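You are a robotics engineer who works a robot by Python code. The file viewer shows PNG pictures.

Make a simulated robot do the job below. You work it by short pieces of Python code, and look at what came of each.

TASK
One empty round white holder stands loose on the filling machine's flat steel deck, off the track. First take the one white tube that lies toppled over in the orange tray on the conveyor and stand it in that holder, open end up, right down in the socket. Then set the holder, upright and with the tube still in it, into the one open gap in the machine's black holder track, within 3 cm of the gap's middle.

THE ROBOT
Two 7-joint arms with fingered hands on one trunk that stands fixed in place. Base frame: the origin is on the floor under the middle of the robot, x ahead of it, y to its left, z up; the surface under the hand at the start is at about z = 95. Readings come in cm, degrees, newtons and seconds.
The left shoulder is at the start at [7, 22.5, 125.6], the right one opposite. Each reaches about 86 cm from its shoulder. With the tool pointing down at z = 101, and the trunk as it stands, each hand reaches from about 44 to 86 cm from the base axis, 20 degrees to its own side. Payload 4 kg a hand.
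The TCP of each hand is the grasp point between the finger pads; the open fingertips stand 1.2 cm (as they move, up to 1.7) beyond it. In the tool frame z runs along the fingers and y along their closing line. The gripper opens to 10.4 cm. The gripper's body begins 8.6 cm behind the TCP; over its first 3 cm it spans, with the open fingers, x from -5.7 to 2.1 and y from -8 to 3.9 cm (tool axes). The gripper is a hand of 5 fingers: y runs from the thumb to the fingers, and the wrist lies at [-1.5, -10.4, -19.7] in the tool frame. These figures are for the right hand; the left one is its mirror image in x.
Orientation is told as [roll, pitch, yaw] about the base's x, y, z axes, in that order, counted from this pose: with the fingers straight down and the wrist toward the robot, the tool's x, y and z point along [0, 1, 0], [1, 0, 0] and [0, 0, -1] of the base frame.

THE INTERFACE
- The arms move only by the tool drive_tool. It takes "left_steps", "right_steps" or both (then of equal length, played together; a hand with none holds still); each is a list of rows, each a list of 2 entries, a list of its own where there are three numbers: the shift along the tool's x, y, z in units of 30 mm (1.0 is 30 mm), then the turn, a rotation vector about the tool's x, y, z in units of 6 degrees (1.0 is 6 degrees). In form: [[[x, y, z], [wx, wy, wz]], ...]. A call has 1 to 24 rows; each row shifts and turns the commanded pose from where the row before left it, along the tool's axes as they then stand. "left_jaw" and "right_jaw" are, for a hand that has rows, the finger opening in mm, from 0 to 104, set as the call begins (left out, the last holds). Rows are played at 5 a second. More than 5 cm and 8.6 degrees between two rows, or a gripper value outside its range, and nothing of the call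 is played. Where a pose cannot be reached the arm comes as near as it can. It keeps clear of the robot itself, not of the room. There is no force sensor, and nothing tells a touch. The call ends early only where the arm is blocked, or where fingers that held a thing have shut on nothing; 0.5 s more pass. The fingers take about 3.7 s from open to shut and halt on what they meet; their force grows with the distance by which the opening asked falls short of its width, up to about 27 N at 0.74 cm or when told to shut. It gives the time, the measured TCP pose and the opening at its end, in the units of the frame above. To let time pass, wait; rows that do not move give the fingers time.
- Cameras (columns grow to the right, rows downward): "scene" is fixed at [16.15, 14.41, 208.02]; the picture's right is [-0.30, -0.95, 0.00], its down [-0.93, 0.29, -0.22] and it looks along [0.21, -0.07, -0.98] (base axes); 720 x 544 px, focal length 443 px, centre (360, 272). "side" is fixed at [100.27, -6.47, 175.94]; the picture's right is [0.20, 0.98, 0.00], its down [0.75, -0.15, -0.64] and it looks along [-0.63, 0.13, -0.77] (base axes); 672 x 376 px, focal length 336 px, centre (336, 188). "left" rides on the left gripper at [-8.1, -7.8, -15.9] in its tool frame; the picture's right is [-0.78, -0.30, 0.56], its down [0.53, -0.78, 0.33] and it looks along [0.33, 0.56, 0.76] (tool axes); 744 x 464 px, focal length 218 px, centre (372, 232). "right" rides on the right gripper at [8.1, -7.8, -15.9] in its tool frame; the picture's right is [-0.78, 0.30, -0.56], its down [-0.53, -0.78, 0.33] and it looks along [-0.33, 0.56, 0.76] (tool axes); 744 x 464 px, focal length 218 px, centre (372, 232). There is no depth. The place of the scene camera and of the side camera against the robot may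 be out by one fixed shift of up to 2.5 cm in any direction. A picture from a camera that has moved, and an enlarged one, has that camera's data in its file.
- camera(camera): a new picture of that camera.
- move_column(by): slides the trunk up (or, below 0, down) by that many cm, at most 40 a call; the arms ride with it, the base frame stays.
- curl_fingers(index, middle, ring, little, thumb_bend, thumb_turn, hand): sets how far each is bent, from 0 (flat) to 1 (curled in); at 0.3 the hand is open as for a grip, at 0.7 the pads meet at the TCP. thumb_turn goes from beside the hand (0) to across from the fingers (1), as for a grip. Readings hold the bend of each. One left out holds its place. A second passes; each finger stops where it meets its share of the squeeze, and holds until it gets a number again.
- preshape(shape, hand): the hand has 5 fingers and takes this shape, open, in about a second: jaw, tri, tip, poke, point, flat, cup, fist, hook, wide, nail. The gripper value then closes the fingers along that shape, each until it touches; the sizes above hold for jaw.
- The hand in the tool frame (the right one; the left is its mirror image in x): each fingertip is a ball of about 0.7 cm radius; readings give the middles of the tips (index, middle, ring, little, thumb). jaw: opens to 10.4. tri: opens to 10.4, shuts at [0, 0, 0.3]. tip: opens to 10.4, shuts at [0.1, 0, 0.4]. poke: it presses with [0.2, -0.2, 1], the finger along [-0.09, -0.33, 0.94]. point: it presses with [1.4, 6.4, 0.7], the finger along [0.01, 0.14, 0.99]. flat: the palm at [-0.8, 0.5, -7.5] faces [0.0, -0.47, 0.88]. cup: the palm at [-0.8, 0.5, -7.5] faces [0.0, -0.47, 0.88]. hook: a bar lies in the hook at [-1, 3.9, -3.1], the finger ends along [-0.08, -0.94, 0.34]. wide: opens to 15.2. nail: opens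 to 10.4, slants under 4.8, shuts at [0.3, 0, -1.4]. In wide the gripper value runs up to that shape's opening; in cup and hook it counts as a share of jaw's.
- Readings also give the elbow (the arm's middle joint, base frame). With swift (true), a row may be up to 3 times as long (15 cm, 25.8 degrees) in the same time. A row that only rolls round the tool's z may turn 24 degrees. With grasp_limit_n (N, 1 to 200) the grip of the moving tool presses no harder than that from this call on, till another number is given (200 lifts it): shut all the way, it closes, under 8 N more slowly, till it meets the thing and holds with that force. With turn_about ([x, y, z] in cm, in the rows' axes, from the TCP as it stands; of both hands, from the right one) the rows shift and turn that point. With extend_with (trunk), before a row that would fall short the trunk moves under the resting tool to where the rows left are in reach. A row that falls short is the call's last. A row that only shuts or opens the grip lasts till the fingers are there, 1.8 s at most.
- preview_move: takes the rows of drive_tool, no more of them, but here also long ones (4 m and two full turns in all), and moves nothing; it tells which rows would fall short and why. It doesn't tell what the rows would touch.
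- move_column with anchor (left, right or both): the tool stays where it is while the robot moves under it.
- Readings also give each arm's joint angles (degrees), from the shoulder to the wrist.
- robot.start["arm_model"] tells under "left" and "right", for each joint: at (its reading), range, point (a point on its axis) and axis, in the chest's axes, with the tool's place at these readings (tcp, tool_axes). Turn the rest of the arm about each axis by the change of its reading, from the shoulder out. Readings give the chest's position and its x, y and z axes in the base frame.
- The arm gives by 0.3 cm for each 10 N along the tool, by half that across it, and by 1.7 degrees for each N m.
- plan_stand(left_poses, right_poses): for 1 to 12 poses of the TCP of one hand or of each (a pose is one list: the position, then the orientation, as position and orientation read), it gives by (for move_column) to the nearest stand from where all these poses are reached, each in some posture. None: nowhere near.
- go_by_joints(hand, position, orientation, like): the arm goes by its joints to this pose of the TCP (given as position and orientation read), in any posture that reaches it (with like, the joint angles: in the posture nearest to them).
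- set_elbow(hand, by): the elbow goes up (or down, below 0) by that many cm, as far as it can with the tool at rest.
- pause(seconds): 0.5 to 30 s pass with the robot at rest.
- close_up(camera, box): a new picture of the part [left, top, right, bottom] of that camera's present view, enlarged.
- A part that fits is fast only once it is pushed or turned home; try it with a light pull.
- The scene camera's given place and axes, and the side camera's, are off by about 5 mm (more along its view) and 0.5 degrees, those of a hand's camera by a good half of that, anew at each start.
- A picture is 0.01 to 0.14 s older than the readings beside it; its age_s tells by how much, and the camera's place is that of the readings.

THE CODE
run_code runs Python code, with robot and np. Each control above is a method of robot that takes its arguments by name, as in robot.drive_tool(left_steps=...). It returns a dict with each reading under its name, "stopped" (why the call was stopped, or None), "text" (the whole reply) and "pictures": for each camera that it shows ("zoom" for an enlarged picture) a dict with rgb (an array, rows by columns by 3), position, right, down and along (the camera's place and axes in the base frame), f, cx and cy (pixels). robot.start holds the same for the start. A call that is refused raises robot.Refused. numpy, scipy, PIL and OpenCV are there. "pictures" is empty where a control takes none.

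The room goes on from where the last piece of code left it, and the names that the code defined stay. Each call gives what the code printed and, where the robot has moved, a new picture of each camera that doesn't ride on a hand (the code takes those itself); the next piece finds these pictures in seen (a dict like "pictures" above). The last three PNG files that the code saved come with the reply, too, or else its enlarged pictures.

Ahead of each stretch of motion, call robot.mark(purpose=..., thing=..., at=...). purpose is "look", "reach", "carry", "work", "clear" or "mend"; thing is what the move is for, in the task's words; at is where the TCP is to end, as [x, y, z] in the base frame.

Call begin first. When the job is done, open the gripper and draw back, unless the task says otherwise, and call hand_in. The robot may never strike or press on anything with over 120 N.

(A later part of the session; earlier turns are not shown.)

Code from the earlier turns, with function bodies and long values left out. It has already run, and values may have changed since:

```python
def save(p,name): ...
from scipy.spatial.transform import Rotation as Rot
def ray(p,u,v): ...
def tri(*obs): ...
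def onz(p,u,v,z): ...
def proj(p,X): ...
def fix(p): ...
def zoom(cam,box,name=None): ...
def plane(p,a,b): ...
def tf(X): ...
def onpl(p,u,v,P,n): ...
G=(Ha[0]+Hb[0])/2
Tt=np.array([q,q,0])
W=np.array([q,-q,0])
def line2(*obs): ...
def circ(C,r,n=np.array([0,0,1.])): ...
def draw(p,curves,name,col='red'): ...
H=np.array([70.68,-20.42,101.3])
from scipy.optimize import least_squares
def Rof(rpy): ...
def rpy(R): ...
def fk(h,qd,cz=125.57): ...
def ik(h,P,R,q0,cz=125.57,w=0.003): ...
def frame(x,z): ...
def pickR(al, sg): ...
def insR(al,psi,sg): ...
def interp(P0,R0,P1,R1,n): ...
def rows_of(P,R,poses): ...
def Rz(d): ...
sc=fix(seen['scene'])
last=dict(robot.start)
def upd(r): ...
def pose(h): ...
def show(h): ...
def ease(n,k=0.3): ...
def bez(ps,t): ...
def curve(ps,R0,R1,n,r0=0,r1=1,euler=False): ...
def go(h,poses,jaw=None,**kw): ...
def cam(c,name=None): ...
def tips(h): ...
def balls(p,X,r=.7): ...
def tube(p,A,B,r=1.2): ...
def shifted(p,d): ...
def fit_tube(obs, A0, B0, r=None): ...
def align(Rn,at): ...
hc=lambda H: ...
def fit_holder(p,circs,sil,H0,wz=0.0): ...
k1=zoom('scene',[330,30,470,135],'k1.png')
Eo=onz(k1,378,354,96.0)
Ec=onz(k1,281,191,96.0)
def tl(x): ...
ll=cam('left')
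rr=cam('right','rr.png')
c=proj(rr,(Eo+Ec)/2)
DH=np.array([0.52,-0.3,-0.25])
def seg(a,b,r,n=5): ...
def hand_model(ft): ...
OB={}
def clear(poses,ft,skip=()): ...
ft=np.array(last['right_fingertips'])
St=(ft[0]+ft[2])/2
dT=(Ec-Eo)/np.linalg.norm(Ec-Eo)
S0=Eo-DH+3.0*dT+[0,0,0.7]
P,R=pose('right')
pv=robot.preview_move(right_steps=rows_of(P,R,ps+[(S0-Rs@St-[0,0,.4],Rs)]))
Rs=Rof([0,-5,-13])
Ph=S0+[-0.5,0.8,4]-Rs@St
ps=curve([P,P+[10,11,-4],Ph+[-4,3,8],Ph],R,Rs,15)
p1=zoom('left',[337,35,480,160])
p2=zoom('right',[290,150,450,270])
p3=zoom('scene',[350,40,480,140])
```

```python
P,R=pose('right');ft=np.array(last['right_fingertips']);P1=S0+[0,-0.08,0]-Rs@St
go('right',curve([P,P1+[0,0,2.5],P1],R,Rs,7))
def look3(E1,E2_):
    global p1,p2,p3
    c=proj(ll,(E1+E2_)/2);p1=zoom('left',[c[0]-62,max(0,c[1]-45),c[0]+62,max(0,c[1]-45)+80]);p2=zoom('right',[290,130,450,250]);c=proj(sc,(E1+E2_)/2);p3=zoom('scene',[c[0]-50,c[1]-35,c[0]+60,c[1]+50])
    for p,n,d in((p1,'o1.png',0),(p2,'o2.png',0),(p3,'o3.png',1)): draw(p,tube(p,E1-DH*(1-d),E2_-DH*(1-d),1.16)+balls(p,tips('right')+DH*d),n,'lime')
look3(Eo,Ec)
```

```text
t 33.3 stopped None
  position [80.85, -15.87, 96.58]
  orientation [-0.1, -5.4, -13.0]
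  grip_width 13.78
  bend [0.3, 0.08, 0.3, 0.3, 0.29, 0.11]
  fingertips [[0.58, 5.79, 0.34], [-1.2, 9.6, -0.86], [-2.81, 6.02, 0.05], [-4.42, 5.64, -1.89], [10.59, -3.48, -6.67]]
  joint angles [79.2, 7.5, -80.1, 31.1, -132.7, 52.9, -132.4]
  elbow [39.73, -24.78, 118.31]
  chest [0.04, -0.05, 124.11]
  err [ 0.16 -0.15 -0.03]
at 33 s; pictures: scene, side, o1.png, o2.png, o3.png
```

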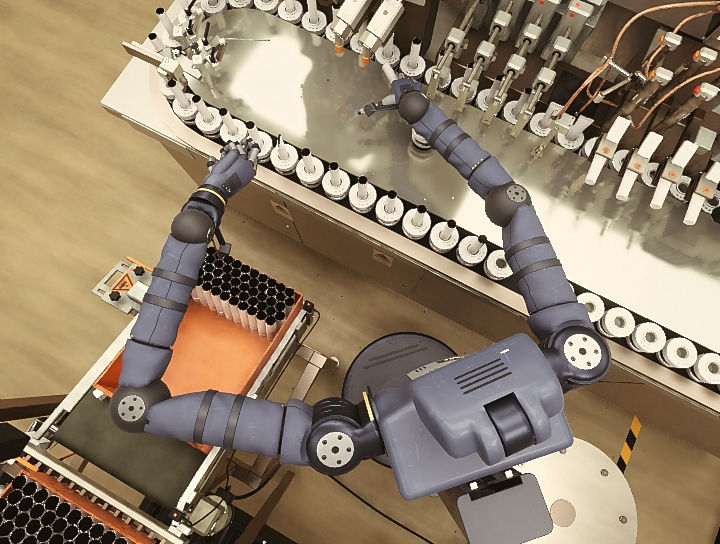

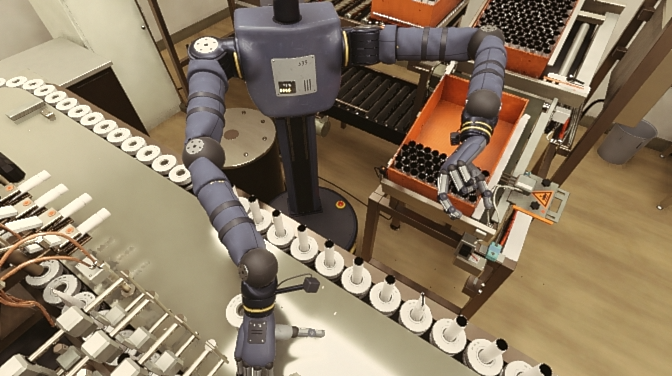

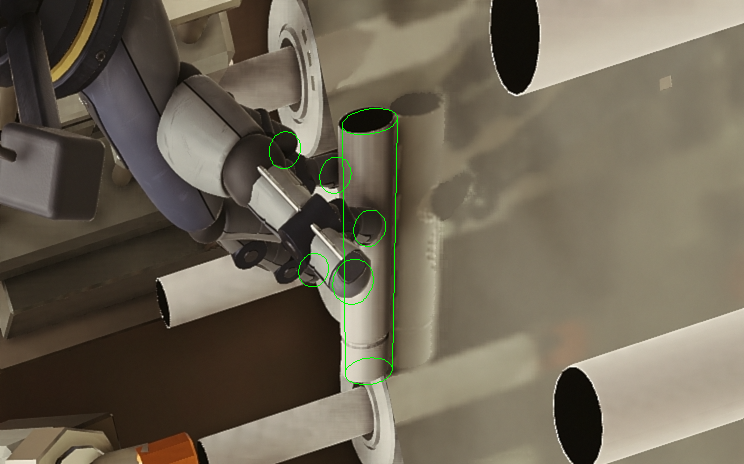

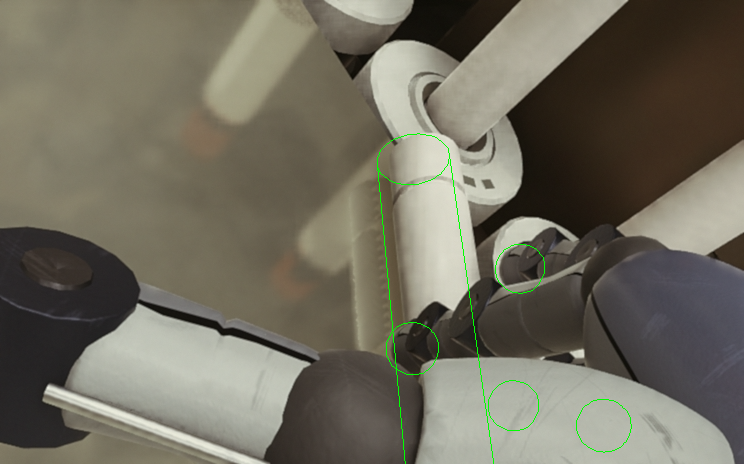

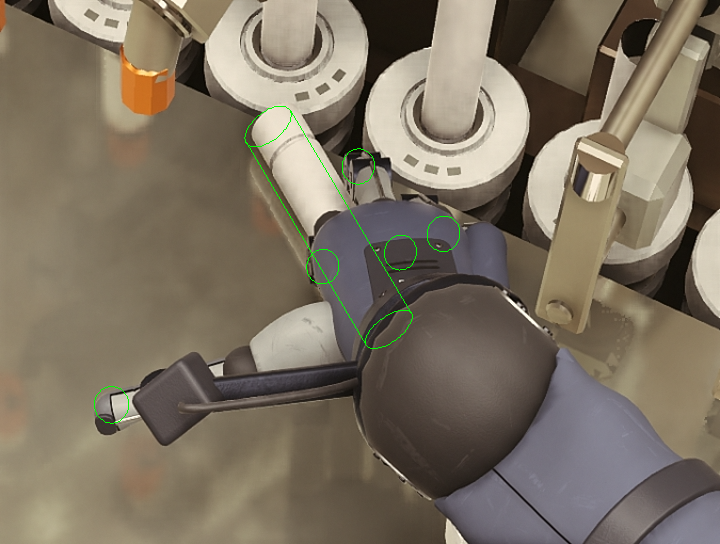

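```python
P,R=pose('right');Sa=P+R@St;d=np.array([-4.3,2.6,-0.12])
R1=Rz(-4)@R
go('right',[(p-r_@St,r_) for p,r_ in curve([Sa,Sa+d],R,R1,7)])
look3(Eo+d*[1,1,0],Ec+d*[1,1,0])
```

```text
t 35.0 stopped None
  position [76.68, -12.79, 96.39]
  orientation [0.0, -5.2, -17.3]
  grip_width 13.8
  bend [0.3, 0.08, 0.3, 0.3, 0.29, 0.11]
  fingertips [[0.57, 5.96, 0.35], [-1.2, 9.6, -0.86], [-2.81, 6.02, 0.05], [-4.42, 5.64, -1.89], [10.59, -3.48, -6.67]]
  joint angles [77.6, 13.2, -81.4, 51.6, -140.4, 65.0, -115.3]
  elbow [39.22, -28.06, 117.33]
  chest [0.0, -0.03, 124.0]
  err [-0.05  0.11 -0.07]
at 35 s; pictures: scene, side, o1.png, o2.png, o3.png
```

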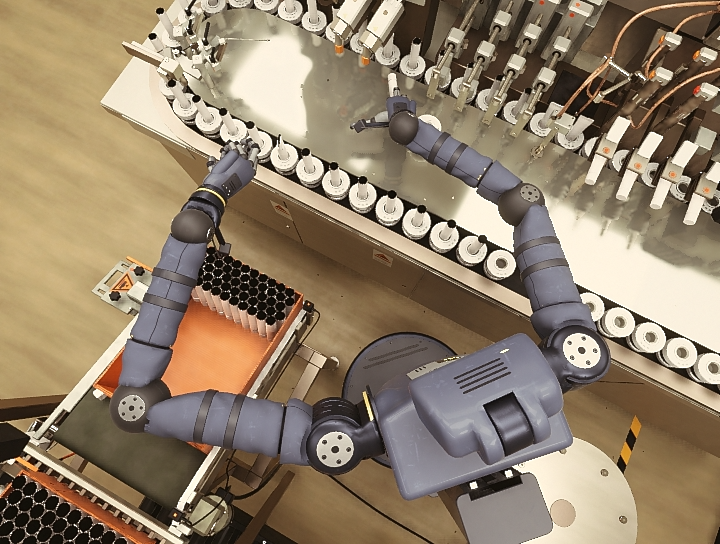

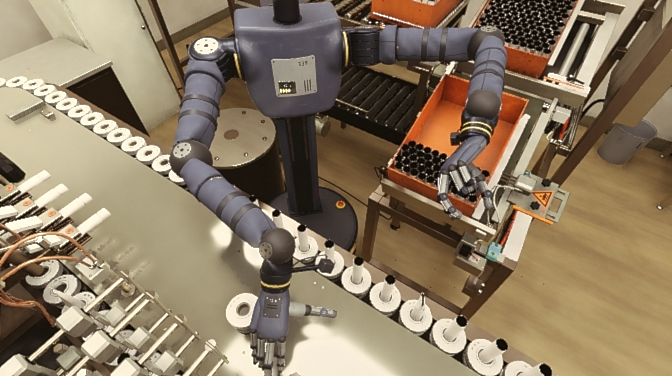

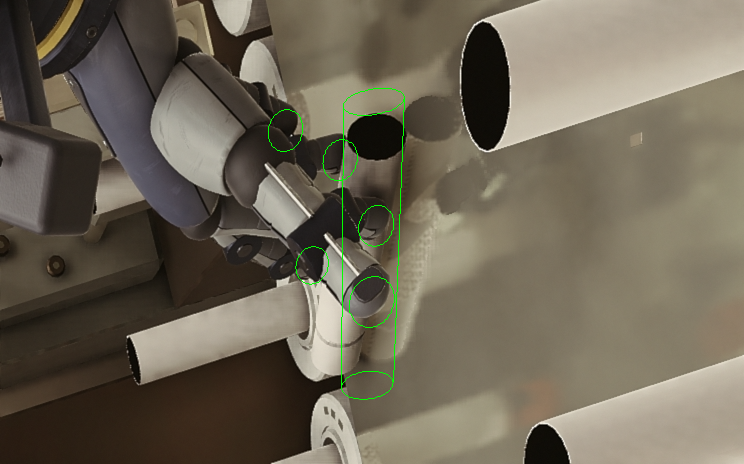

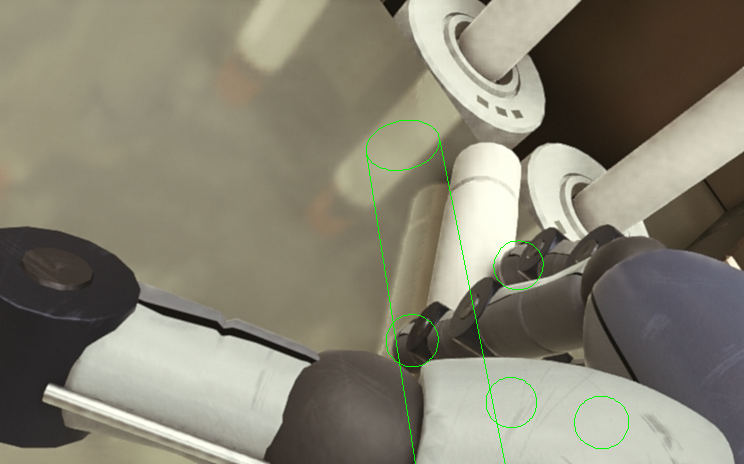

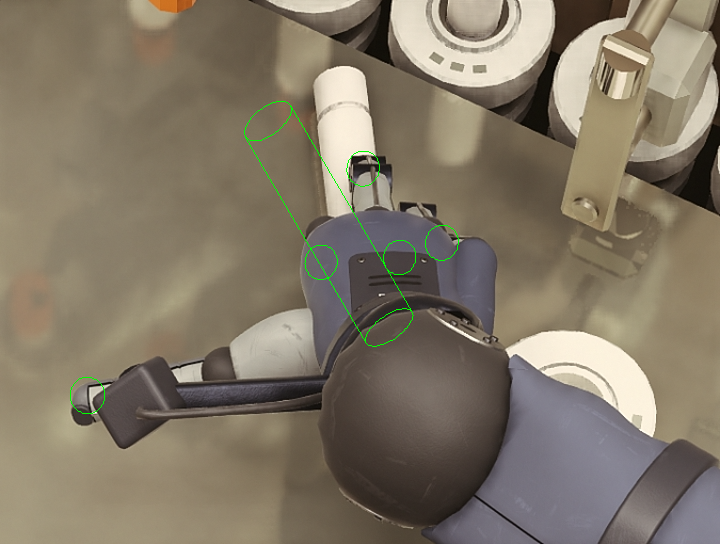

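```python
P,R=pose('right');Sa=P+R@St;ft=np.array(last['right_fingertips'])
e1_=onz(p1,375,136,96.35);e2_=onz(p3,340,83,96.05)-DH;print(e1_,e2_,np.linalg.norm(e1_-e2_),np.degrees(np.arctan2(*(e2_-e1_)[[1,0]])),'saddle',Sa,(Sa-e1_)@(e2_-e1_)/11.4)
Sb=np.array([72.5,-9.0,Sa[2]-0.15]);R1=Rof([0,-3,-33])
ps=[(p-r_@St,r_) for p,r_ in curve([Sa,Sa+[-1,.65,-.3],Sb],R,R1,12)]
print(clear(ps,ft))
pv=robot.preview_move(right_steps=rows_of(P,R,ps));print(pv['text'])
fttri=np.array([[0.85,2.7,.4],[-.85,2.7,.4],[-2.5,-.7,-5.6],[-3.6,-.8,-6.2],[0,-2.7,.35]])
def deckR(al,hd):  # right hand, index toward the open end; hd = heading open->closed
    a=np.radians(al);u=-np.array([np.cos(np.radians(hd)),np.sin(np.radians(hd)),0]);Z=np.array([0,0,1.])
    return frame(u*np.cos(a)-Z*np.sin(a),-Z*np.cos(a)-u*np.sin(a))
for hd in(-25,-33):
    Rg=deckR(8,hd);x=np.array(last['right_joint angles']);Pq=Sb+[0,0,-.3]
    for p,r_ in interp(ps[-1][0],R1,Pq,Rg,10):x,e=ik('right',p,r_,x,124)
    print(rpy(Rg),x,e,fk('right',x,124)[2][3],clear([(Pq,Rg)],fttri))
for psi in(20,35,50):
    Ri_=insR(8,psi,-1);Pi=H-DH+[0,0,6.8];y=x.copy()
    for p,r_ in interp(Pq+[0,0,10],Rg,Pi,Ri_,10):y,e=ik('right',p,r_,y,124)
    print(psi,rpy(Ri_),y,e,fk('right',y,124)[2][[3,5]],clear([(Pi,Ri_)],fttri))
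```

```text
[ 79.81 -15.34  96.35] [ 90.88 -17.66  96.3 ] 11.310725362467705 -11.859540951574226 saddle [ 81.92 -15.59  96.75] 2.1006567886406393
{'br': (3.5, 'fing', 0), 'sensor': (8.2, 'palm', 0), 'track': (2.0, 'thumb', 11), 'holder': (2.3, 'fing', 5)}
every row is in reach
right fingertips at the last pose, as now bent (base frame): [[73.3, -7.6, 96.6], [75.5, -11.0, 98.0], [71.6, -10.5, 96.9], [70.3, -11.6, 98.7], [70.5, 6.0, 103.1]]
[-8.  0. 65.] [ 105.44   16.77 -139.33   74.27  -90.01    9.22 -172.  ] 6.233649199254958 [ 38.19 -30.76 131.06] {'br': (8.6, 'wrist', 0), 'sensor': (9.7, 'palm', 0), 'track': (8.1, 'cam', 0), 'holder': (2.7, 'thumb', 0)}
[-8.  0. 57.] [ 101.41   18.96 -130.1    71.21  -90.01   18.71 -172.  ] 4.6350715603758275 [ 38.31 -31.77 129.02] {'br': (9.6, 'ring', 0), 'sensor': (9.6, 'palm', 0), 'track': (7.0, 'cam', 0), 'holder': (3.1, 'thumb', 0)}
20 [ 82.   0. -70.] [  23.15  -23.     22.58   97.65 -164.     24.66 -137.6 ] 4.7761193233753785 [[ 20.74 -10.3   96.53]
 [ 48.1  -22.1  105.33]] {'br': (4.5, 'fing', 0), 'sensor': (17.5, 'thumb', 0), 'track': (2.0, 'wrist', 0), 'holder': (2.1, 'fing', 0)}
35 [ 82.   0. -55.] [  26.92  -23.     25.3   100.71 -164.     40.88 -138.96] 1.09145508376367 [[ 22.49 -10.38  97.45]
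 [ 48.09 -23.99 108.59]] {'br': (3.3, 'fing', 0), 'sensor': (17.3, 'fing', 0), 'track': (4.3, 'wrist', 0), 'holder': (2.1, 'fing', 0)}
50 [ 82.   0. -40.] [  25.55   24.54  -13.17   97.38 -156.4    32.55  -88.14] 0.0014828286710383183 [[ 21.76 -35.78  97.6 ]
 [ 49.47 -28.53 109.61]] {'br': (2.6, 'fing', 0), 'sensor': (16.6, 'fing', 0), 'track': (9.1, 'wrist', 0), 'holder': (2.2, 'fing', 0)}
at 35 s; pictures: scene, side
```

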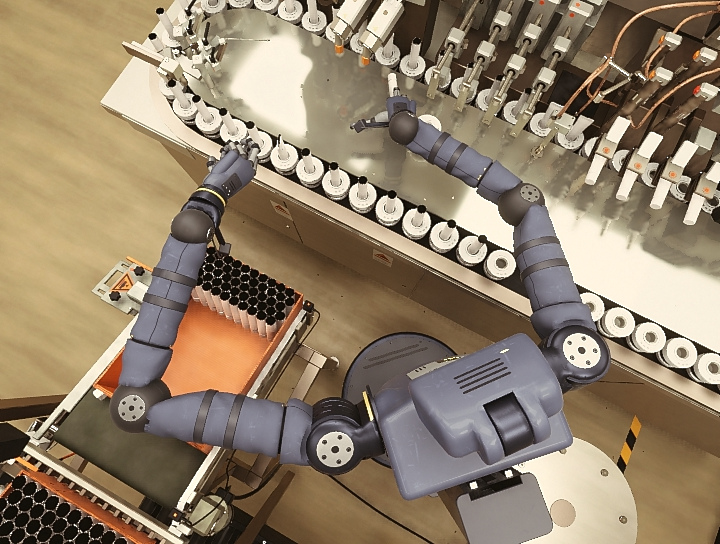

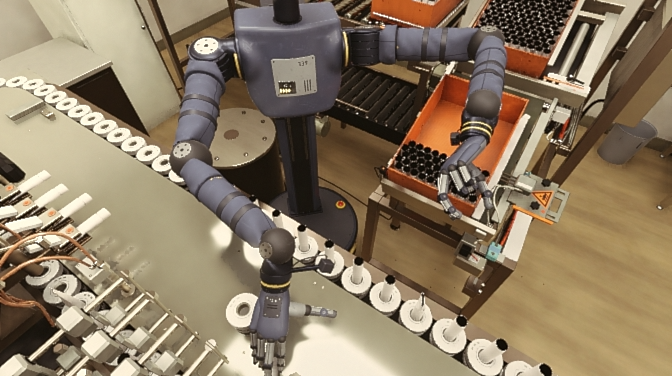

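```python
def postures(h,Pq,Rq,cz,sw=(-30,0,30)):
    S=np.array([6.97,22.5 if h=='left' else -22.5,cz]);w=Pq+Rq@np.array([1.5 if h=='left' else -1.5,-10.4,-19.7]);d=np.linalg.norm(w-S);a=(w-S)/d
    if d>64: print('  far',d);return []
    l=(33.06**2-31.06**2+d*d)/(2*d);hh=np.sqrt(33.06**2-l*l);o=np.cross(a,[0,0,1.])*(1 if h=='right' else -1);o/=np.linalg.norm(o);up=np.array([0,0,1.])-a*a[2];up/=np.linalg.norm(up);out=[]
    for s_ in sw:
        el=S+l*a+hh*(o*np.cos(np.radians(s_))+up*np.sin(np.radians(s_)))
        def f(x):
            p,r,pts=fk(h,x,cz);return np.r_[p-Pq,20*Rot.from_matrix(r@Rq.T).as_rotvec(),0.2*(pts[3]-el)]
        s=min([least_squares(f,[80,20,-90,70,q5,-40,q7]) for q5 in(-60,60) for q7 in(-90,90)],key=lambda s:s.cost);x=(s.x+180)%360-180
        y=x.copy();y[4]+=180;y[5]*=-1;y[6]+=180;y=(y+180)%360-180
        if x[5]>0:x,y=y,x
        print('  sw',s_,'d',round(d,1),x.round(0),y[4:].round(0),'elbow',el.round(0),'wrist',w.round(0));out.append(x)
    return out
print('pick A');postures('right',Sb,deckR(8,-30),124)
print('pick B');postures('right',np.array([68,-10,96.3]),Rz(180)@deckR(-8,25),124)
for psi in(35,50):print('ins A',psi);postures('right',H-DH+[0,0,6.8],insR(8,psi,-1),124)
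for psi in(-30,0):print('ins B',psi);postures('right',H-DH+[0,0,6.8],insR(8,psi,1),124)
def holdR(yh,tilt): return Rz(yh)@Rof([tilt,0,0])
print(holdR(0,32))
for yh in(0,20,40):print('holder',yh);postures('right',H-DH+[0,0,-.7],holdR(yh,32),124)
for yh in(83,-173):print('gap',yh);postures('right',G-DH+[0,0,-.7],holdR(yh,32),124)
```

```text
pick A
  sw -30 d 60.0 [ 71.  16. -59.  49.  75. -61. -39.] [-105.   61.  141.] elbow [ 38. -30. 114.] wrist [ 66. -17. 116.]
  sw 0 d 60.0 [ 83.  19. -91.  49. 102. -48. -39.] [-78.  48. 141.] elbow [ 39. -31. 120.] wrist [ 66. -17. 116.]
  sw 30 d 60.0 [  95.   15. -122.   49.  137.  -37.  -48.] [-43.  37. 132.] elbow [ 39. -30. 126.] wrist [ 66. -17. 116.]
pick B
  sw -30 d 57.1 [  68.    6.  -65.   61.   22. -104.  109.] [-158.  104.  -71.] elbow [ 38. -24. 112.] wrist [ 60.  -2. 116.]
  sw 0 d 57.1 [ 83.   9. -93.  61.  50. -95. 121.] [-130.   95.  -59.] elbow [ 40. -26. 120.] wrist [ 60.  -2. 116.]
  sw 30 d 57.1 [  97.    5. -121.   61.   75.  -81.  129.] [-105.   81.  -51.] elbow [ 40. -23. 127.] wrist [ 60.  -2. 116.]
ins A 35
  sw -30 d 43.5 [ 41.  41. -48. 102. -16. -49. 156.] [164.  49. -24.] elbow [ 25. -43. 105.] wrist [ 48. -23. 110.]
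  sw 0 d 43.5 [  70.   49.  -90.  102.  -16.  -56. -175.] [164.  56.   5.] elbow [ 29. -46. 116.] wrist [ 48. -23. 110.]
  sw 30 d 43.5 [ 101.   41. -131.  102.  -12.  -62. -148.] [168.  62.  32.] elbow [ 33. -43. 127.] wrist [ 48. -23. 110.]
ins A 50
  sw -30 d 45.3 [ 38.  44. -42.  97.   1. -27. 139.] [-179.   27.  -41.] elbow [ 23. -45. 106.] wrist [ 50. -29. 110.]
  sw 0 d 45.3 [  68.   54.  -86.   97.  -21.  -31. -173.] [159.  31.   7.] elbow [ 26. -48. 116.] wrist [ 50. -29. 110.]
  sw 30 d 45.3 [ 101.   47. -132.   97.  -31.  -42. -138.] [149.  42.  42.] elbow [ 30. -46. 127.] wrist [ 50. -29. 110.]
ins B -30
  sw -30 d 42.9 [ 47.  38. -52. 103.  -9. -47. -20.] [171.  47. 160.] elbow [ 27. -42. 106.] wrist [ 48. -19. 113.]
  sw 0 d 42.9 [ 76.  46. -92. 103. -12. -51.  11.] [ 168.   51. -169.] elbow [ 31. -45. 118.] wrist [ 48. -19. 113.]
  sw 30 d 42.9 [ 104.   37. -130.  103.  -11.  -56.   41.] [ 169.   56. -139.] elbow [ 34. -41. 129.] wrist [ 48. -19. 113.]
ins B 0
  sw -30 d 46.1 [  42.   46.  -40.   95.   75.  -19. -101.] [-105.   19.   79.] elbow [ 24. -45. 107.] wrist [ 51. -31. 113.]
  sw 0 d 46.1 [ 72.  56. -85.  95. -57.  -4.  51.] [ 123.    4. -129.] elbow [ 26. -49. 118.] wrist [ 51. -31. 113.]
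  sw 30 d 46.1 [ 105.   49. -133.   95.  -74.  -26.   88.] [106.  26. -92.] elbow [ 29. -46. 129.] wrist [ 51. -31. 113.]
[[ 0.    1.    0.  ]
 [ 0.85  0.    0.53]
 [ 0.53  0.   -0.85]]
holder 0
  sw -30 d 54.1 [ 60.  39. -49.  72.  72. -55.  31.] [-108.   55. -149.] elbow [ 31. -42. 112.] wrist [ 60. -32. 117.]
  sw 0 d 54.1 [ 81.  45. -88.  72.  94. -37.  34.] [ -86.   37. -146.] elbow [ 32. -44. 120.] wrist [ 60. -32. 117.]
  sw 30 d 54.1 [ 103.   40. -128.   72.  132.  -20.   19.] [ -48.   20. -161.] elbow [ 33. -42. 129.] wrist [ 60. -32. 117.]
holder 20
  sw -30 d 59.1 [ 67.  33. -52.  53.  95. -63.  -4.] [-85.  63. 176.] elbow [ 34. -39. 114.] wrist [ 64. -35. 117.]
  sw 0 d 59.1 [ 82.  37. -88.  53. 124. -51.  -9.] [-56.  51. 171.] elbow [ 34. -41. 120.] wrist [ 64. -35. 117.]
  sw 30 d 59.1 [  97.   34. -124.   53.  162.  -42.  -24.] [-18.  42. 156.] elbow [ 35. -39. 126.] wrist [ 64. -35. 117.]
holder 40
  far 64.54737618320439
gap 83
  sw -30 d 38.8 [ 169.  126. -167.  113.  106. -111.  -46.] [-74. 111. 134.] elbow [  5. -49. 105.] wrist [ 36. -45. 111.]
  sw 0 d 38.8 [ 161.  102. -177.  113.  120.  -88.  -56.] [-60.  88. 124.] elbow [  7. -55. 117.] wrist [ 36. -45. 111.]
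  sw 30 d 38.8 [149.  78. 177. 113. 139. -68. -72.] [-41.  68. 108.] elbow [ 12. -55. 129.] wrist [ 36. -45. 111.]
gap -173
  sw -30 d 30.2 [  25.   48.  -45.  131.   81. -148.  -98.] [-99. 148.  82.] elbow [ 18. -46. 104.] wrist [ 34. -21. 111.]
  sw 0 d 30.2 [  67.   58.  -93.  131.   93. -120.  -96.] [-87. 120.  84.] elbow [ 24. -50. 116.] wrist [ 34. -21. 111.]
  sw 30 d 30.2 [ 106.   46. -139.  131.  103.  -93. -100.] [-77.  93.  80.] elbow [ 30. -45. 129.] wrist [ 34. -21. 111.]
at 35 s; pictures: none, as the robot has not moved
```

```python
Sb=np.array([72.8,-8.8,Sa[2]-0.15]);R1=Rof([0,-3,-33])
ps=[(p-r_@St,r_) for p,r_ in curve([Sa,Sa+[-1,.75,-.3],Sb],R,R1,13)]
robot.mark(purpose='mend',thing='the dropped white tube: draw it on to free deck',at=[float(v) for v in ps[-1][0]])
go('right',ps)
dd=np.array([np.cos(np.radians(-32)),np.sin(np.radians(-32)),0]);Eg=np.r_[Sb[:2],96.3]-1.8*dd+DH
look3(Eg,Eg+11.4*dd)
```

```text
t 38.0 stopped None
  position [68.38, -4.63, 96.53]
  orientation [0.3, -3.2, -32.9]
  grip_width 13.79
  bend [0.3, 0.08, 0.3, 0.3, 0.29, 0.11]
  fingertips [[0.57, 5.96, 0.35], [-1.14, 9.64, -1.03], [-2.81, 6.02, 0.05], [-4.42, 5.64, -1.89], [10.59, -3.48, -6.67]]
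  joint angles [78.3, 7.1, -86.0, 64.2, -141.8, 87.6, -88.2]
  elbow [39.21, -24.58, 117.51]
  chest [-0.02, 0.05, 124.1]
  err [-0.12  0.06  0.07]
at 38 s; pictures: scene, side, o1.png, o2.png, o3.png
```

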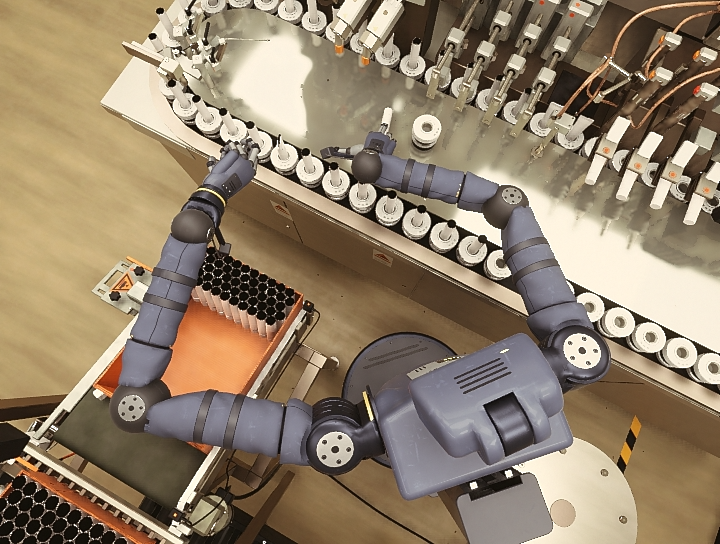

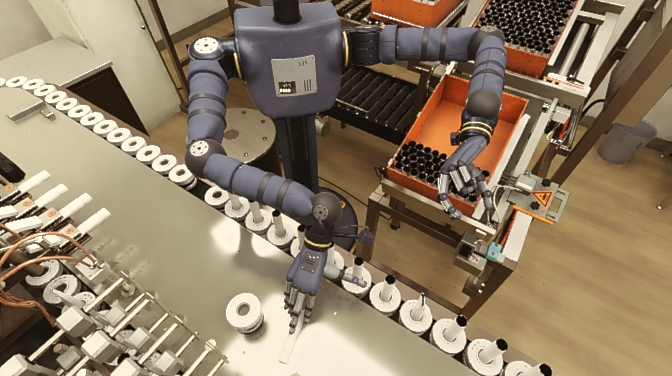

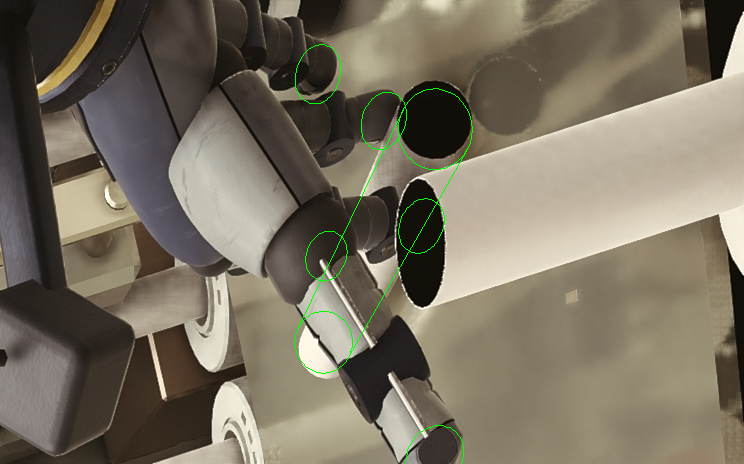

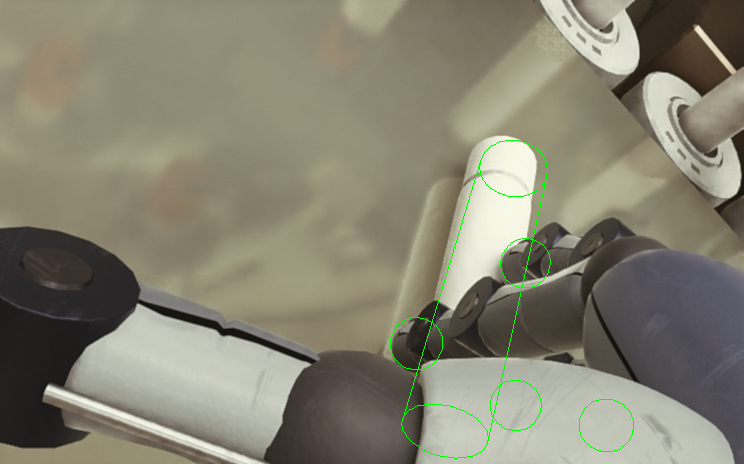

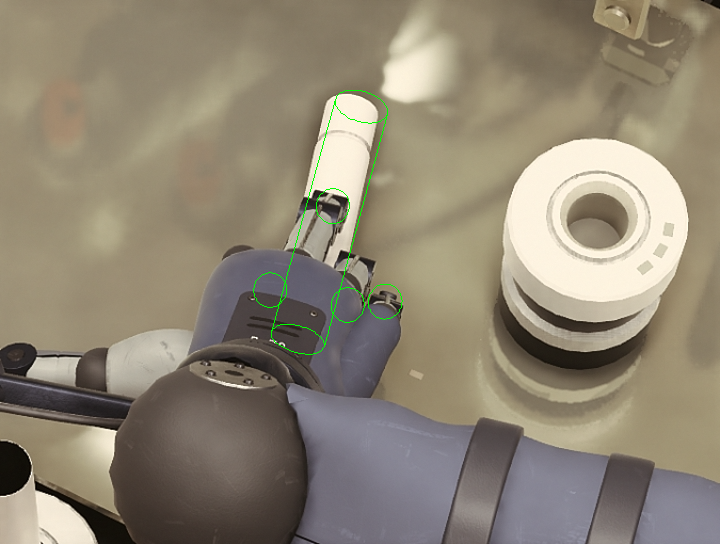

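```python
P,R=pose('right')
go('right',[(P+[0,0,h_],R) for h_ in(.15,.35,.6,.95,1.5,2.2,2.8)])
look3(Eg,Eg+11.4*dd)
```

```text
t 40.0 stopped None
  position [68.23, -4.78, 99.16]
  orientation [0.2, -3.2, -32.9]
  grip_width 13.82
  bend [0.3, 0.08, 0.3, 0.3, 0.29, 0.11]
  fingertips [[0.57, 5.96, 0.35], [-1.14, 9.64, -1.03], [-2.81, 6.02, 0.05], [-4.42, 5.64, -1.89], [10.59, -3.48, -6.67]]
  joint angles [80.7, 7.9, -85.0, 66.1, -140.0, 89.9, -89.2]
  elbow [39.5, -25.13, 118.89]
  chest [-0.01, 0.03, 124.1]
  err [-0.15 -0.15 -0.17]
at 40 s; pictures: scene, side, o1.png, o2.png, o3.png
```

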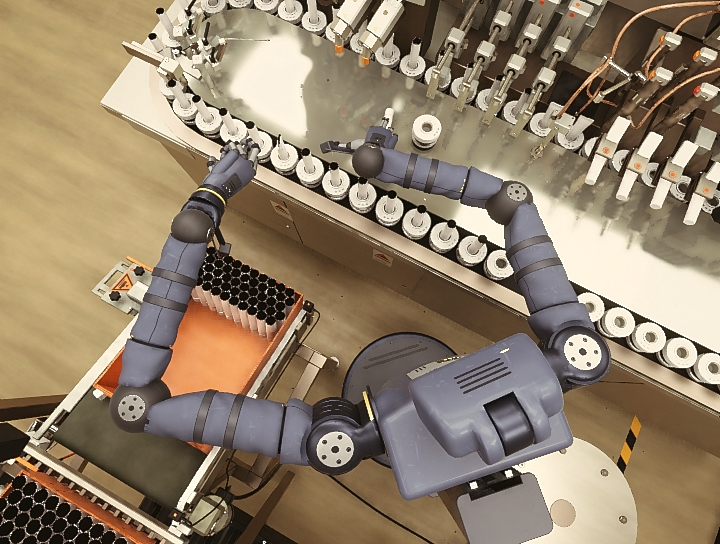

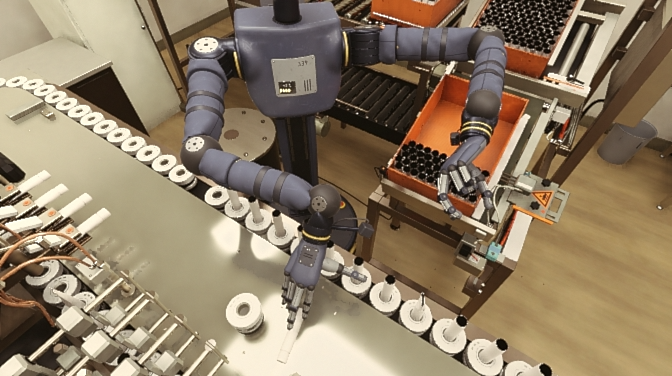

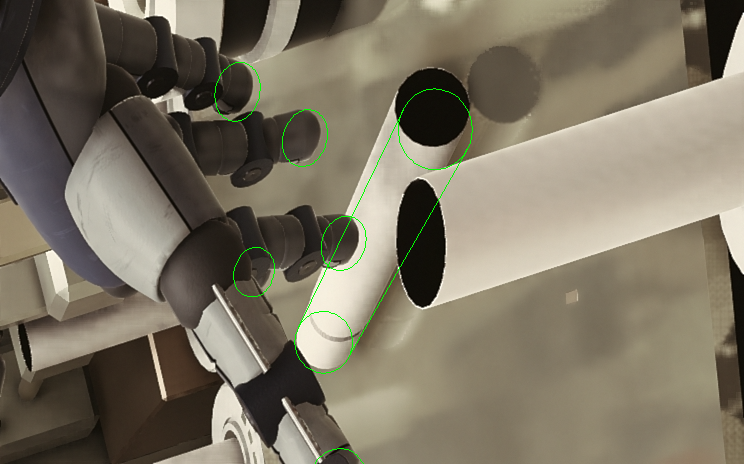

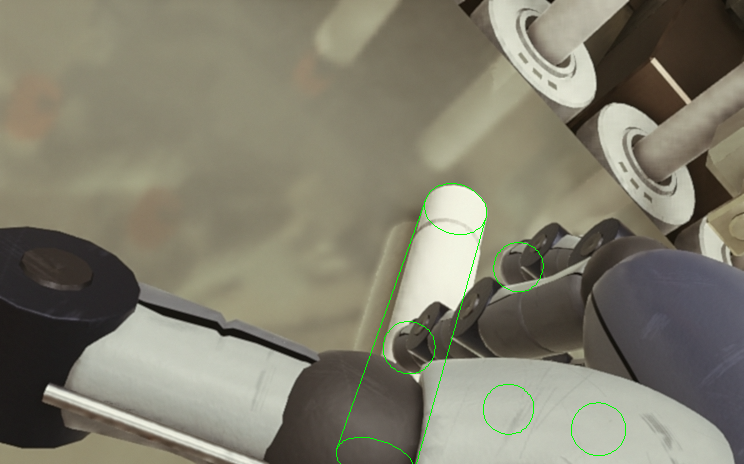

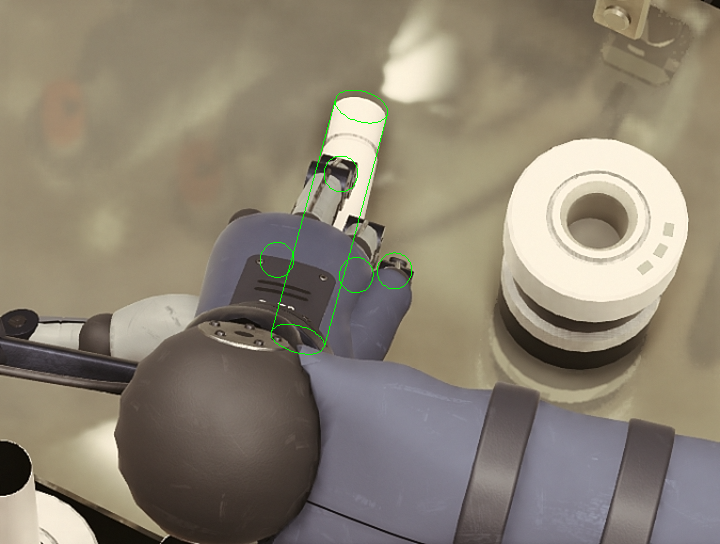

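```python
To=onz(p1,432,107,96.35);Tc=onz(p3,360,112,96.05)-DH;dT=(Tc-To)/np.linalg.norm(Tc-To);hd=np.degrees(np.arctan2(dT[1],dT[0]));print(To,Tc,np.linalg.norm(Tc-To),hd)
P,R=pose('right');x0=np.array(last['right_joint angles'])
Rg=deckR(6,hd);Pq=To+2.4*dT
ftopen=fttri.copy();ftopen[:2,1]=5.9;ftopen[4,1]=-5.9
for Pm,om,hh in(([68,-8,112],[0,-10,-15],12),([66,-9,110],[0,-5,-10],9),([68,-7,108],[0,-8,-20],8)):
    x=x0.copy()
    for p,r_ in interp(P,R,np.array(Pm,float),Rof(om),6):x,e=ik('right',p,r_,x,124.1)
    y=postures('right',Pq+[0,0,hh],Rg,124.1,sw=(20,))[0]
    path=[fk('right',x+(y-x)*t,124.1)[:2] for t in np.linspace(0,1,21)]
    print(x.round(0),y.round(0));print(np.array([p for p,_ in path[::2]]).round(0).tolist());print(clear(path,ftopen))
```

```text
[70.81 -8.16 96.35] [ 80.7  -13.75  96.3 ] 11.361553161084542 -29.426295806208394
  sw 20 d 60.6 [ 101.   17. -111.   45.  130.  -53.  -44.] [-50.  53. 136.] elbow [ 39. -30. 130.] wrist [ 67. -18. 128.]
[  91.   21.  -81.   83. -136.   87. -105.] [ 101.   17. -111.   45.  130.  -53.  -44.]
[[68.0, -8.0, 112.0], [64.0, -0.0, 109.0], [61.0, 7.0, 111.0], [61.0, 12.0, 118.0], [66.0, 12.0, 125.0], [74.0, 8.0, 129.0], [81.0, 1.0, 128.0], [85.0, -6.0, 123.0], [85.0, -11.0, 116.0], [80.0, -12.0, 110.0], [73.0, -9.0, 108.0]]
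{'br': (4.7, 'thumb', 18), 'sensor': (1.3, 'fing', 17), 'track': (1.4, 'fing', 4), 'holder': (5.9, 'thumb', 20)}
  sw 20 d 60.5 [  99.   17. -111.   46.  129.  -50.  -45.] [-51.  50. 135.] elbow [ 39. -30. 128.] wrist [ 67. -18. 125.]
[  89.   25.  -80.   87. -132.   85. -110.] [  99.   17. -111.   46.  129.  -50.  -45.]
[[66.0, -9.0, 110.0], [62.0, -1.0, 108.0], [59.0, 6.0, 111.0], [60.0, 11.0, 117.0], [65.0, 11.0, 123.0], [73.0, 7.0, 127.0], [81.0, 1.0, 125.0], [85.0, -6.0, 120.0], [84.0, -11.0, 113.0], [79.0, -12.0, 107.0], [73.0, -9.0, 105.0]]
{'br': (4.7, 'thumb', 17), 'sensor': (1.8, 'fing', 16), 'track': (1.2, 'fing', 4), 'holder': (3.2, 'thumb', 20)}
  sw 20 d 60.5 [  98.   17. -111.   46.  129.  -49.  -45.] [-51.  49. 135.] elbow [ 39. -30. 128.] wrist [ 67. -18. 124.]
[  88.   17.  -83.   80. -138.   89. -100.] [  98.   17. -111.   46.  129.  -49.  -45.]
[[68.0, -7.0, 108.0], [64.0, 1.0, 105.0], [61.0, 8.0, 107.0], [61.0, 12.0, 113.0], [66.0, 13.0, 120.0], [73.0, 10.0, 124.0], [81.0, 3.0, 123.0], [85.0, -5.0, 119.0], [84.0, -10.0, 112.0], [80.0, -12.0, 106.0], [73.0, -9.0, 104.0]]
{'br': (5.0, 'thumb', 18), 'sensor': (2.4, 'fing', 17), 'track': (-1.5, 'fing', 4), 'holder': (2.4, 'thumb', 20)}
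at 40 s; pictures: none, as the robot has not moved
```

```python
import io,contextlib
def arm4(w,sw):
    with contextlib.redirect_stdout(io.StringIO()): return postures('right',np.array(w)-Rg@np.array([-1.5,-10.4,-19.7]),Rg,124.1,sw=(sw,))[0][:4]
ftnow=np.array(last['right_fingertips']);Phv=Pq+[0,0,6];res=[]
for w in([57,-18,122],[60,-19,123]):
  for s5,s6,s7 in((-115,50,-125),(-110,35,-135),(-100,25,-150)):
    for w2,e5,e6,e7 in(([62,-19,124],110,-45,-25),([60,-19,123],90,-30,10),([66,-18,125],120,-50,-40)):
        x=np.r_[arm4(w,0),s5,s6,s7];y=np.r_[arm4(w2,15),e5,e6,e7]
        a,b=fk('right',x,124.1)[:2],fk('right',y,124.1)[:2]
        p1_=interp(P,R,*a,8);p2_=[fk('right',x+(y-x)*t,124.1)[:2] for t in np.linspace(0,1,15)];p3_=interp(*b,Phv,Rg,6)
        X=np.array([P]+[p for p,_ in p1_+p2_+p3_]);Ln=np.linalg.norm(np.diff(X,axis=0),axis=1).sum()
        c=clear(p2_,ftopen);print(w,(s5,s6,s7),(e5,e6,e7),'L',round(Ln),a[0].round(0),rpy(a[1]).round(0),b[0].round(0),rpy(b[1]).round(0),[v[0] for v in c.values()],min(p[2] for p,_ in p2_).round(0))
```

```text
[57, -18, 122] (-115, 50, -125) (110, -45, -25) L 79 [ 68. -11. 104.] [14. -5.  7.] [ 68. -11. 104.] [-7.  1. 57.] [3.1, 3.7, 4.3, 2.6] 104.0
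[57, -18, 122] (-115, 50, -125) (90, -30, 10) L 65 [ 68. -11. 104.] [14. -5.  7.] [ 71. -10. 106.] [ -3. -13.  38.] [6.9, 6.6, 4.0, 3.9] 104.0
[57, -18, 122] (-115, 50, -125) (120, -50, -40) L 80 [ 68. -11. 104.] [14. -5.  7.] [ 72. -10. 105.] [-8.  1. 61.] [1.6, -0.9, 4.4, 3.0] 104.0
[57, -18, 122] (-110, 35, -135) (110, -45, -25) L 74 [ 69.  -6. 107.] [ 19. -15.  17.] [ 68. -11. 104.] [-7.  1. 57.] [2.2, 2.9, 4.1, 2.6] 104.0
[57, -18, 122] (-110, 35, -135) (90, -30, 10) L 62 [ 69.  -6. 107.] [ 19. -15.  17.] [ 71. -10. 106.] [ -3. -13.  38.] [5.8, 6.5, 4.0, 3.6] 106.0
[57, -18, 122] (-110, 35, -135) (120, -50, -40) L 75 [ 69.  -6. 107.] [ 19. -15.  17.] [ 72. -10. 105.] [-8.  1. 61.] [1.4, -1.2, 4.2, 3.0] 105.0
[57, -18, 122] (-100, 25, -150) (110, -45, -25) L 74 [ 68.  -3. 110.] [ 20. -24.  27.] [ 68. -11. 104.] [-7.  1. 57.] [1.7, 2.3, 5.1, 2.5] 104.0
[57, -18, 122] (-100, 25, -150) (90, -30, 10) L 62 [ 68.  -3. 110.] [ 20. -24.  27.] [ 71. -10. 106.] [ -3. -13.  38.] [5.2, 6.1, 4.9, 3.5] 106.0
[57, -18, 122] (-100, 25, -150) (120, -50, -40) L 74 [ 68.  -3. 110.] [ 20. -24.  27.] [ 72. -10. 105.] [-8.  1. 61.] [1.4, -1.1, 5.3, 2.9] 105.0
[60, -19, 123] (-115, 50, -125) (110, -45, -25) L 82 [ 72. -13. 105.] [14. -6.  1.] [ 68. -11. 104.] [-7.  1. 57.] [2.9, 2.2, 6.8, 2.8] 104.0
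[60, -19, 123] (-115, 50, -125) (90, -30, 10) L 69 [ 72. -13. 105.] [14. -6.  1.] [ 71. -10. 106.] [ -3. -13.  38.] [5.0, 5.8, 6.5, 4.0] 105.0
[60, -19, 123] (-115, 50, -125) (120, -50, -40) L 83 [ 72. -13. 105.] [14. -6.  1.] [ 72. -10. 105.] [-8.  1. 61.] [1.2, -1.8, 7.3, 3.0] 105.0
[60, -19, 123] (-110, 35, -135) (110, -45, -25) L 77 [ 73.  -8. 109.] [ 19. -17.  12.] [ 68. -11. 104.] [-7.  1. 57.] [1.9, 1.6, 7.9, 2.7] 104.0
[60, -19, 123] (-110, 35, -135) (90, -30, 10) L 65 [ 73.  -8. 109.] [ 19. -17.  12.] [ 71. -10. 106.] [ -3. -13.  38.] [5.4, 5.3, 7.8, 3.8] 106.0
[60, -19, 123] (-110, 35, -135) (120, -50, -40) L 78 [ 73.  -8. 109.] [ 19. -17.  12.] [ 72. -10. 105.] [-8.  1. 61.] [0.9, -1.2, 8.2, 3.0] 105.0
[60, -19, 123] (-100, 25, -150) (110, -45, -25) L 76 [ 73.  -5. 111.] [ 20. -25.  21.] [ 68. -11. 104.] [-7.  1. 57.] [1.4, 1.0, 8.8, 2.7] 104.0
[60, -19, 123] (-100, 25, -150) (90, -30, 10) L 64 [ 73.  -5. 111.] [ 20. -25.  21.] [ 71. -10. 106.] [ -3. -13.  38.] [4.7, 4.9, 8.5, 3.6] 106.0
[60, -19, 123] (-100, 25, -150) (120, -50, -40) L 76 [ 73.  -5. 111.] [ 20. -25.  21.] [ 72. -10. 105.] [-8.  1. 61.] [0.9, -1.2, 9.1, 3.0] 105.0
at 40 s; pictures: none, as the robot has not moved
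```

```python
robot.mark(purpose='mend',thing='the dropped white tube: pick it up again',at=[float(v) for v in Pq])
Pm,Rm=np.array([71,-7,110.]),Rof([19,-16,15])
ps=curve([P,P+[0,0,5],Pm],R,Rm,11,0.12,1);print(clear(ps,ftnow))
pv=robot.preview_move(right_steps=rows_of(P,R,ps));print(pv['text'],np.linalg.norm(np.array(rows_of(P,R,ps)),axis=2).max(0)*[3,6])
if 'every row' in pv['text'] and min(v[0] for v in clear(ps,ftnow).values())>1.5:
    go('right',ps)
    upd(robot.preshape(shape='tri',hand='right'))
    x=np.array(last['right_joint angles']);Pe,Re=np.array([71,-10,108.]),Rof([-3,-13,38])
    y=postures('right',Pe,Re,124.1,sw=(15,))[0]
    path=[fk('right',x+(y-x)*t,124.1)[:2] for t in np.linspace(0,1,21)]
    c1_,c2_=clear(path,ftopen),clear(path,np.array(last['right_fingertips']));print(c1_,c2_,last['right_fingertips'])
    if min(v[0] for c in(c1_,c2_) for v in c.values())>3:
        r=upd(robot.go_by_joints(hand='right',position=[71,-10,108],orientation=[-3,-13,38],like=[float(v) for v in y]));show('right')
        P,R=pose('right')
        if not r['stopped'] and last['right_joint angles'][5]<0:
            go('right',curve([P,Pq+[0,0,7],Pq+[0,0,4]],R,Rg,8),jaw=48)
            look3(To+DH,Tc+DH)
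```

```text
{'br': (10.9, 'palm', 10), 'sensor': (5.8, 'fing', 10), 'track': (3.2, 'thumb', 0), 'holder': (4.2, 'fing', 0)}
every row is in reach
right fingertips at the last pose, as now bent (base frame): [[76.5, -4.8, 111.7], [80.3, -5.9, 113.4], [77.7, -7.9, 111.0], [77.5, -10.2, 112.1], [63.3, -1.0, 118.6]] [1.34 7.31]
t 42.6 stopped None
  position [71.15, -6.97, 110.2]
  orientation [19.0, -15.9, 15.1]
  grip_width 13.82
  bend [0.3, 0.08, 0.3, 0.3, 0.29, 0.11]
  fingertips [[0.57, 5.96, 0.35], [-1.14, 9.64, -1.03], [-2.81, 6.02, 0.05], [-4.42, 5.64, -1.89], [10.59, -3.48, -6.67]]
  joint angles [81.4, 32.6, -74.7, 79.1, -112.7, 44.5, -141.6]
  elbow [35.56, -38.56, 120.33]
  chest [-0.02, 0.01, 124.1]
  err [0.15 0.03 0.2 ]
  sw 15 d 52.9 [ 101.   32. -108.   76.   92.  -32.    9.] [ -88.   32. -171.] elbow [ 36. -38. 129.] wrist [ 60. -19. 125.]
{'br': (6.7, 'thumb', 17), 'sensor': (6.4, 'fing', 17), 'track': (7.3, 'thumb', 1), 'holder': (5.1, 'thumb', 19)} {'br': (7.1, 'thumb', 17), 'sensor': (6.4, 'fing', 17), 'track': (7.3, 'thumb', 1), 'holder': (5.3, 'thumb', 19)} [[0.91, 5.72, 0.28], [-0.91, 5.94, 0.46], [-2.48, -0.63, -5.14], [-3.9, -0.91, -5.6], [0.74, -6.0, 0.18]]
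t 48.6 stopped None
  position [71.05, -10.09, 107.9]
  orientation [-3.1, -13.0, 37.9]
  grip_width 9.6
  bend [0.31, 0.3, 0.95, 0.96, 0.34, 0.97]
  fingertips [[0.91, 5.72, 0.28], [-0.84, 5.92, 0.46], [-2.46, -0.69, -5.4], [-3.59, -0.83, -6.12], [0.04, -5.97, 0.08]]
  joint angles [98.7, 32.5, -103.0, 76.1, 88.9, -34.4, 9.3]
  elbow [35.6, -38.9, 127.89]
  chest [-0.02, 0.03, 124.1]
t 50.7 stopped None
  position [72.73, -9.24, 100.44]
  orientation [-6.0, -0.1, 60.9]
  grip_width 4.7
  bend [0.52, 0.52, 0.95, 0.96, 0.53, 1.0]
  fingertips [[0.8, 2.96, 0.42], [-0.93, 3.11, 0.42], [-2.46, -0.69, -5.4], [-3.69, -0.73, -6.13], [-0.03, -3.11, 0.26]]
  joint angles [86.9, 18.1, -91.6, 46.2, 108.3, -52.8, -41.6]
  elbow [38.88, -31.19, 122.18]
  chest [-0.02, 0.02, 124.1]
  err [-0.17  0.1   0.1 ]
at 51 s; pictures: scene, side, o1.png, o2.png, o3.png
```

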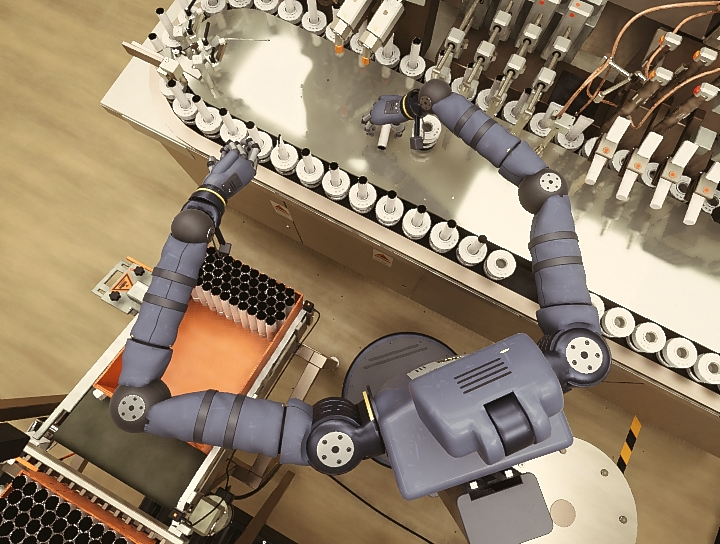

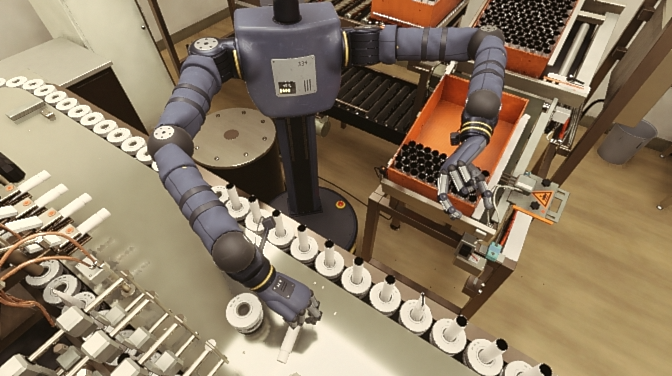

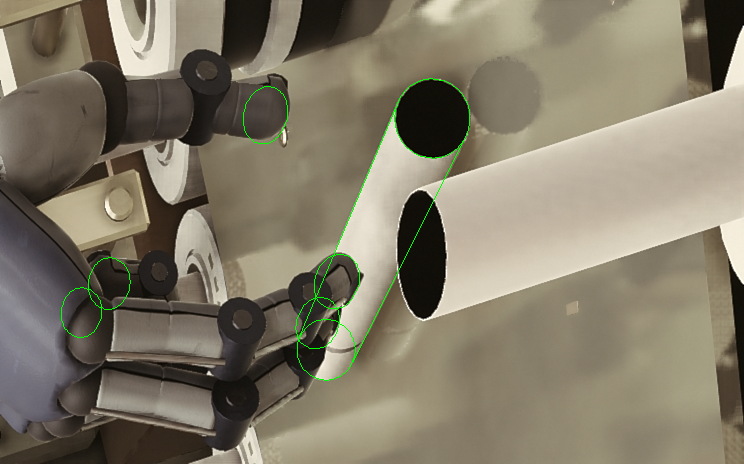

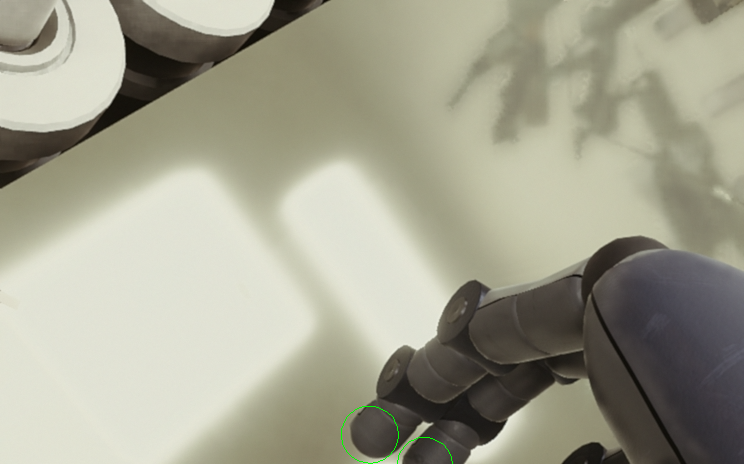

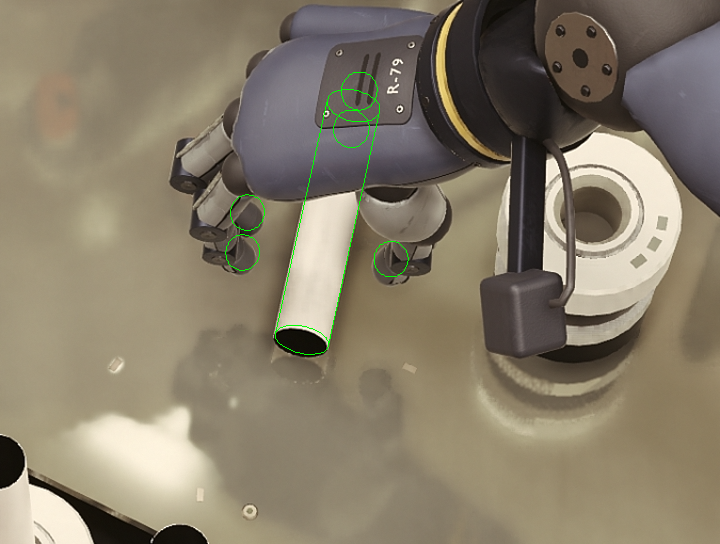

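```python
P,R=pose('right');Rg=deckR(5,hd)@Rot.from_euler('x',-2,degrees=True).as_matrix();print(Rg)
Pq=np.r_[(To+2.65*dT)[:2],96.33]
go('right',curve([P,Pq+[0,0,2],Pq],R,Rg,6),jaw=36)
p1=zoom('left',[380,50,470,110],'p1.png');p2=zoom('right',[320,200,480,320],'p2.png');print(tips('right'))
```

```text
[[-0.87  0.49  0.09]
 [ 0.49  0.87 -0.01]
 [-0.09  0.03 -1.  ]]
t 52.1 stopped None
  position [73.32, -9.44, 96.28]
  orientation [-5.1, -2.0, 60.4]
  grip_width 3.59
  bend [0.56, 0.56, 0.95, 0.96, 0.56, 1.0]
  fingertips [[0.83, 2.54, 0.39], [-0.93, 2.46, 0.4], [-2.46, -0.69, -5.4], [-3.62, -0.78, -6.16], [0.0, -2.63, 0.3]]
  joint angles [82.7, 17.2, -91.4, 42.3, 111.6, -49.3, -47.1]
  elbow [38.98, -30.52, 119.82]
  chest [0.01, 0.15, 124.01]
  err [ 0.2   0.03 -0.05]
[[ 73.89  -6.83  95.91]
 [ 75.38  -7.77  96.05]
 [ 74.6  -11.18 101.85]
 [ 75.48 -11.82 102.71]
 [ 72.05 -11.73  95.89]]
at 52 s; pictures: scene, side, p1.png, p2.png
```

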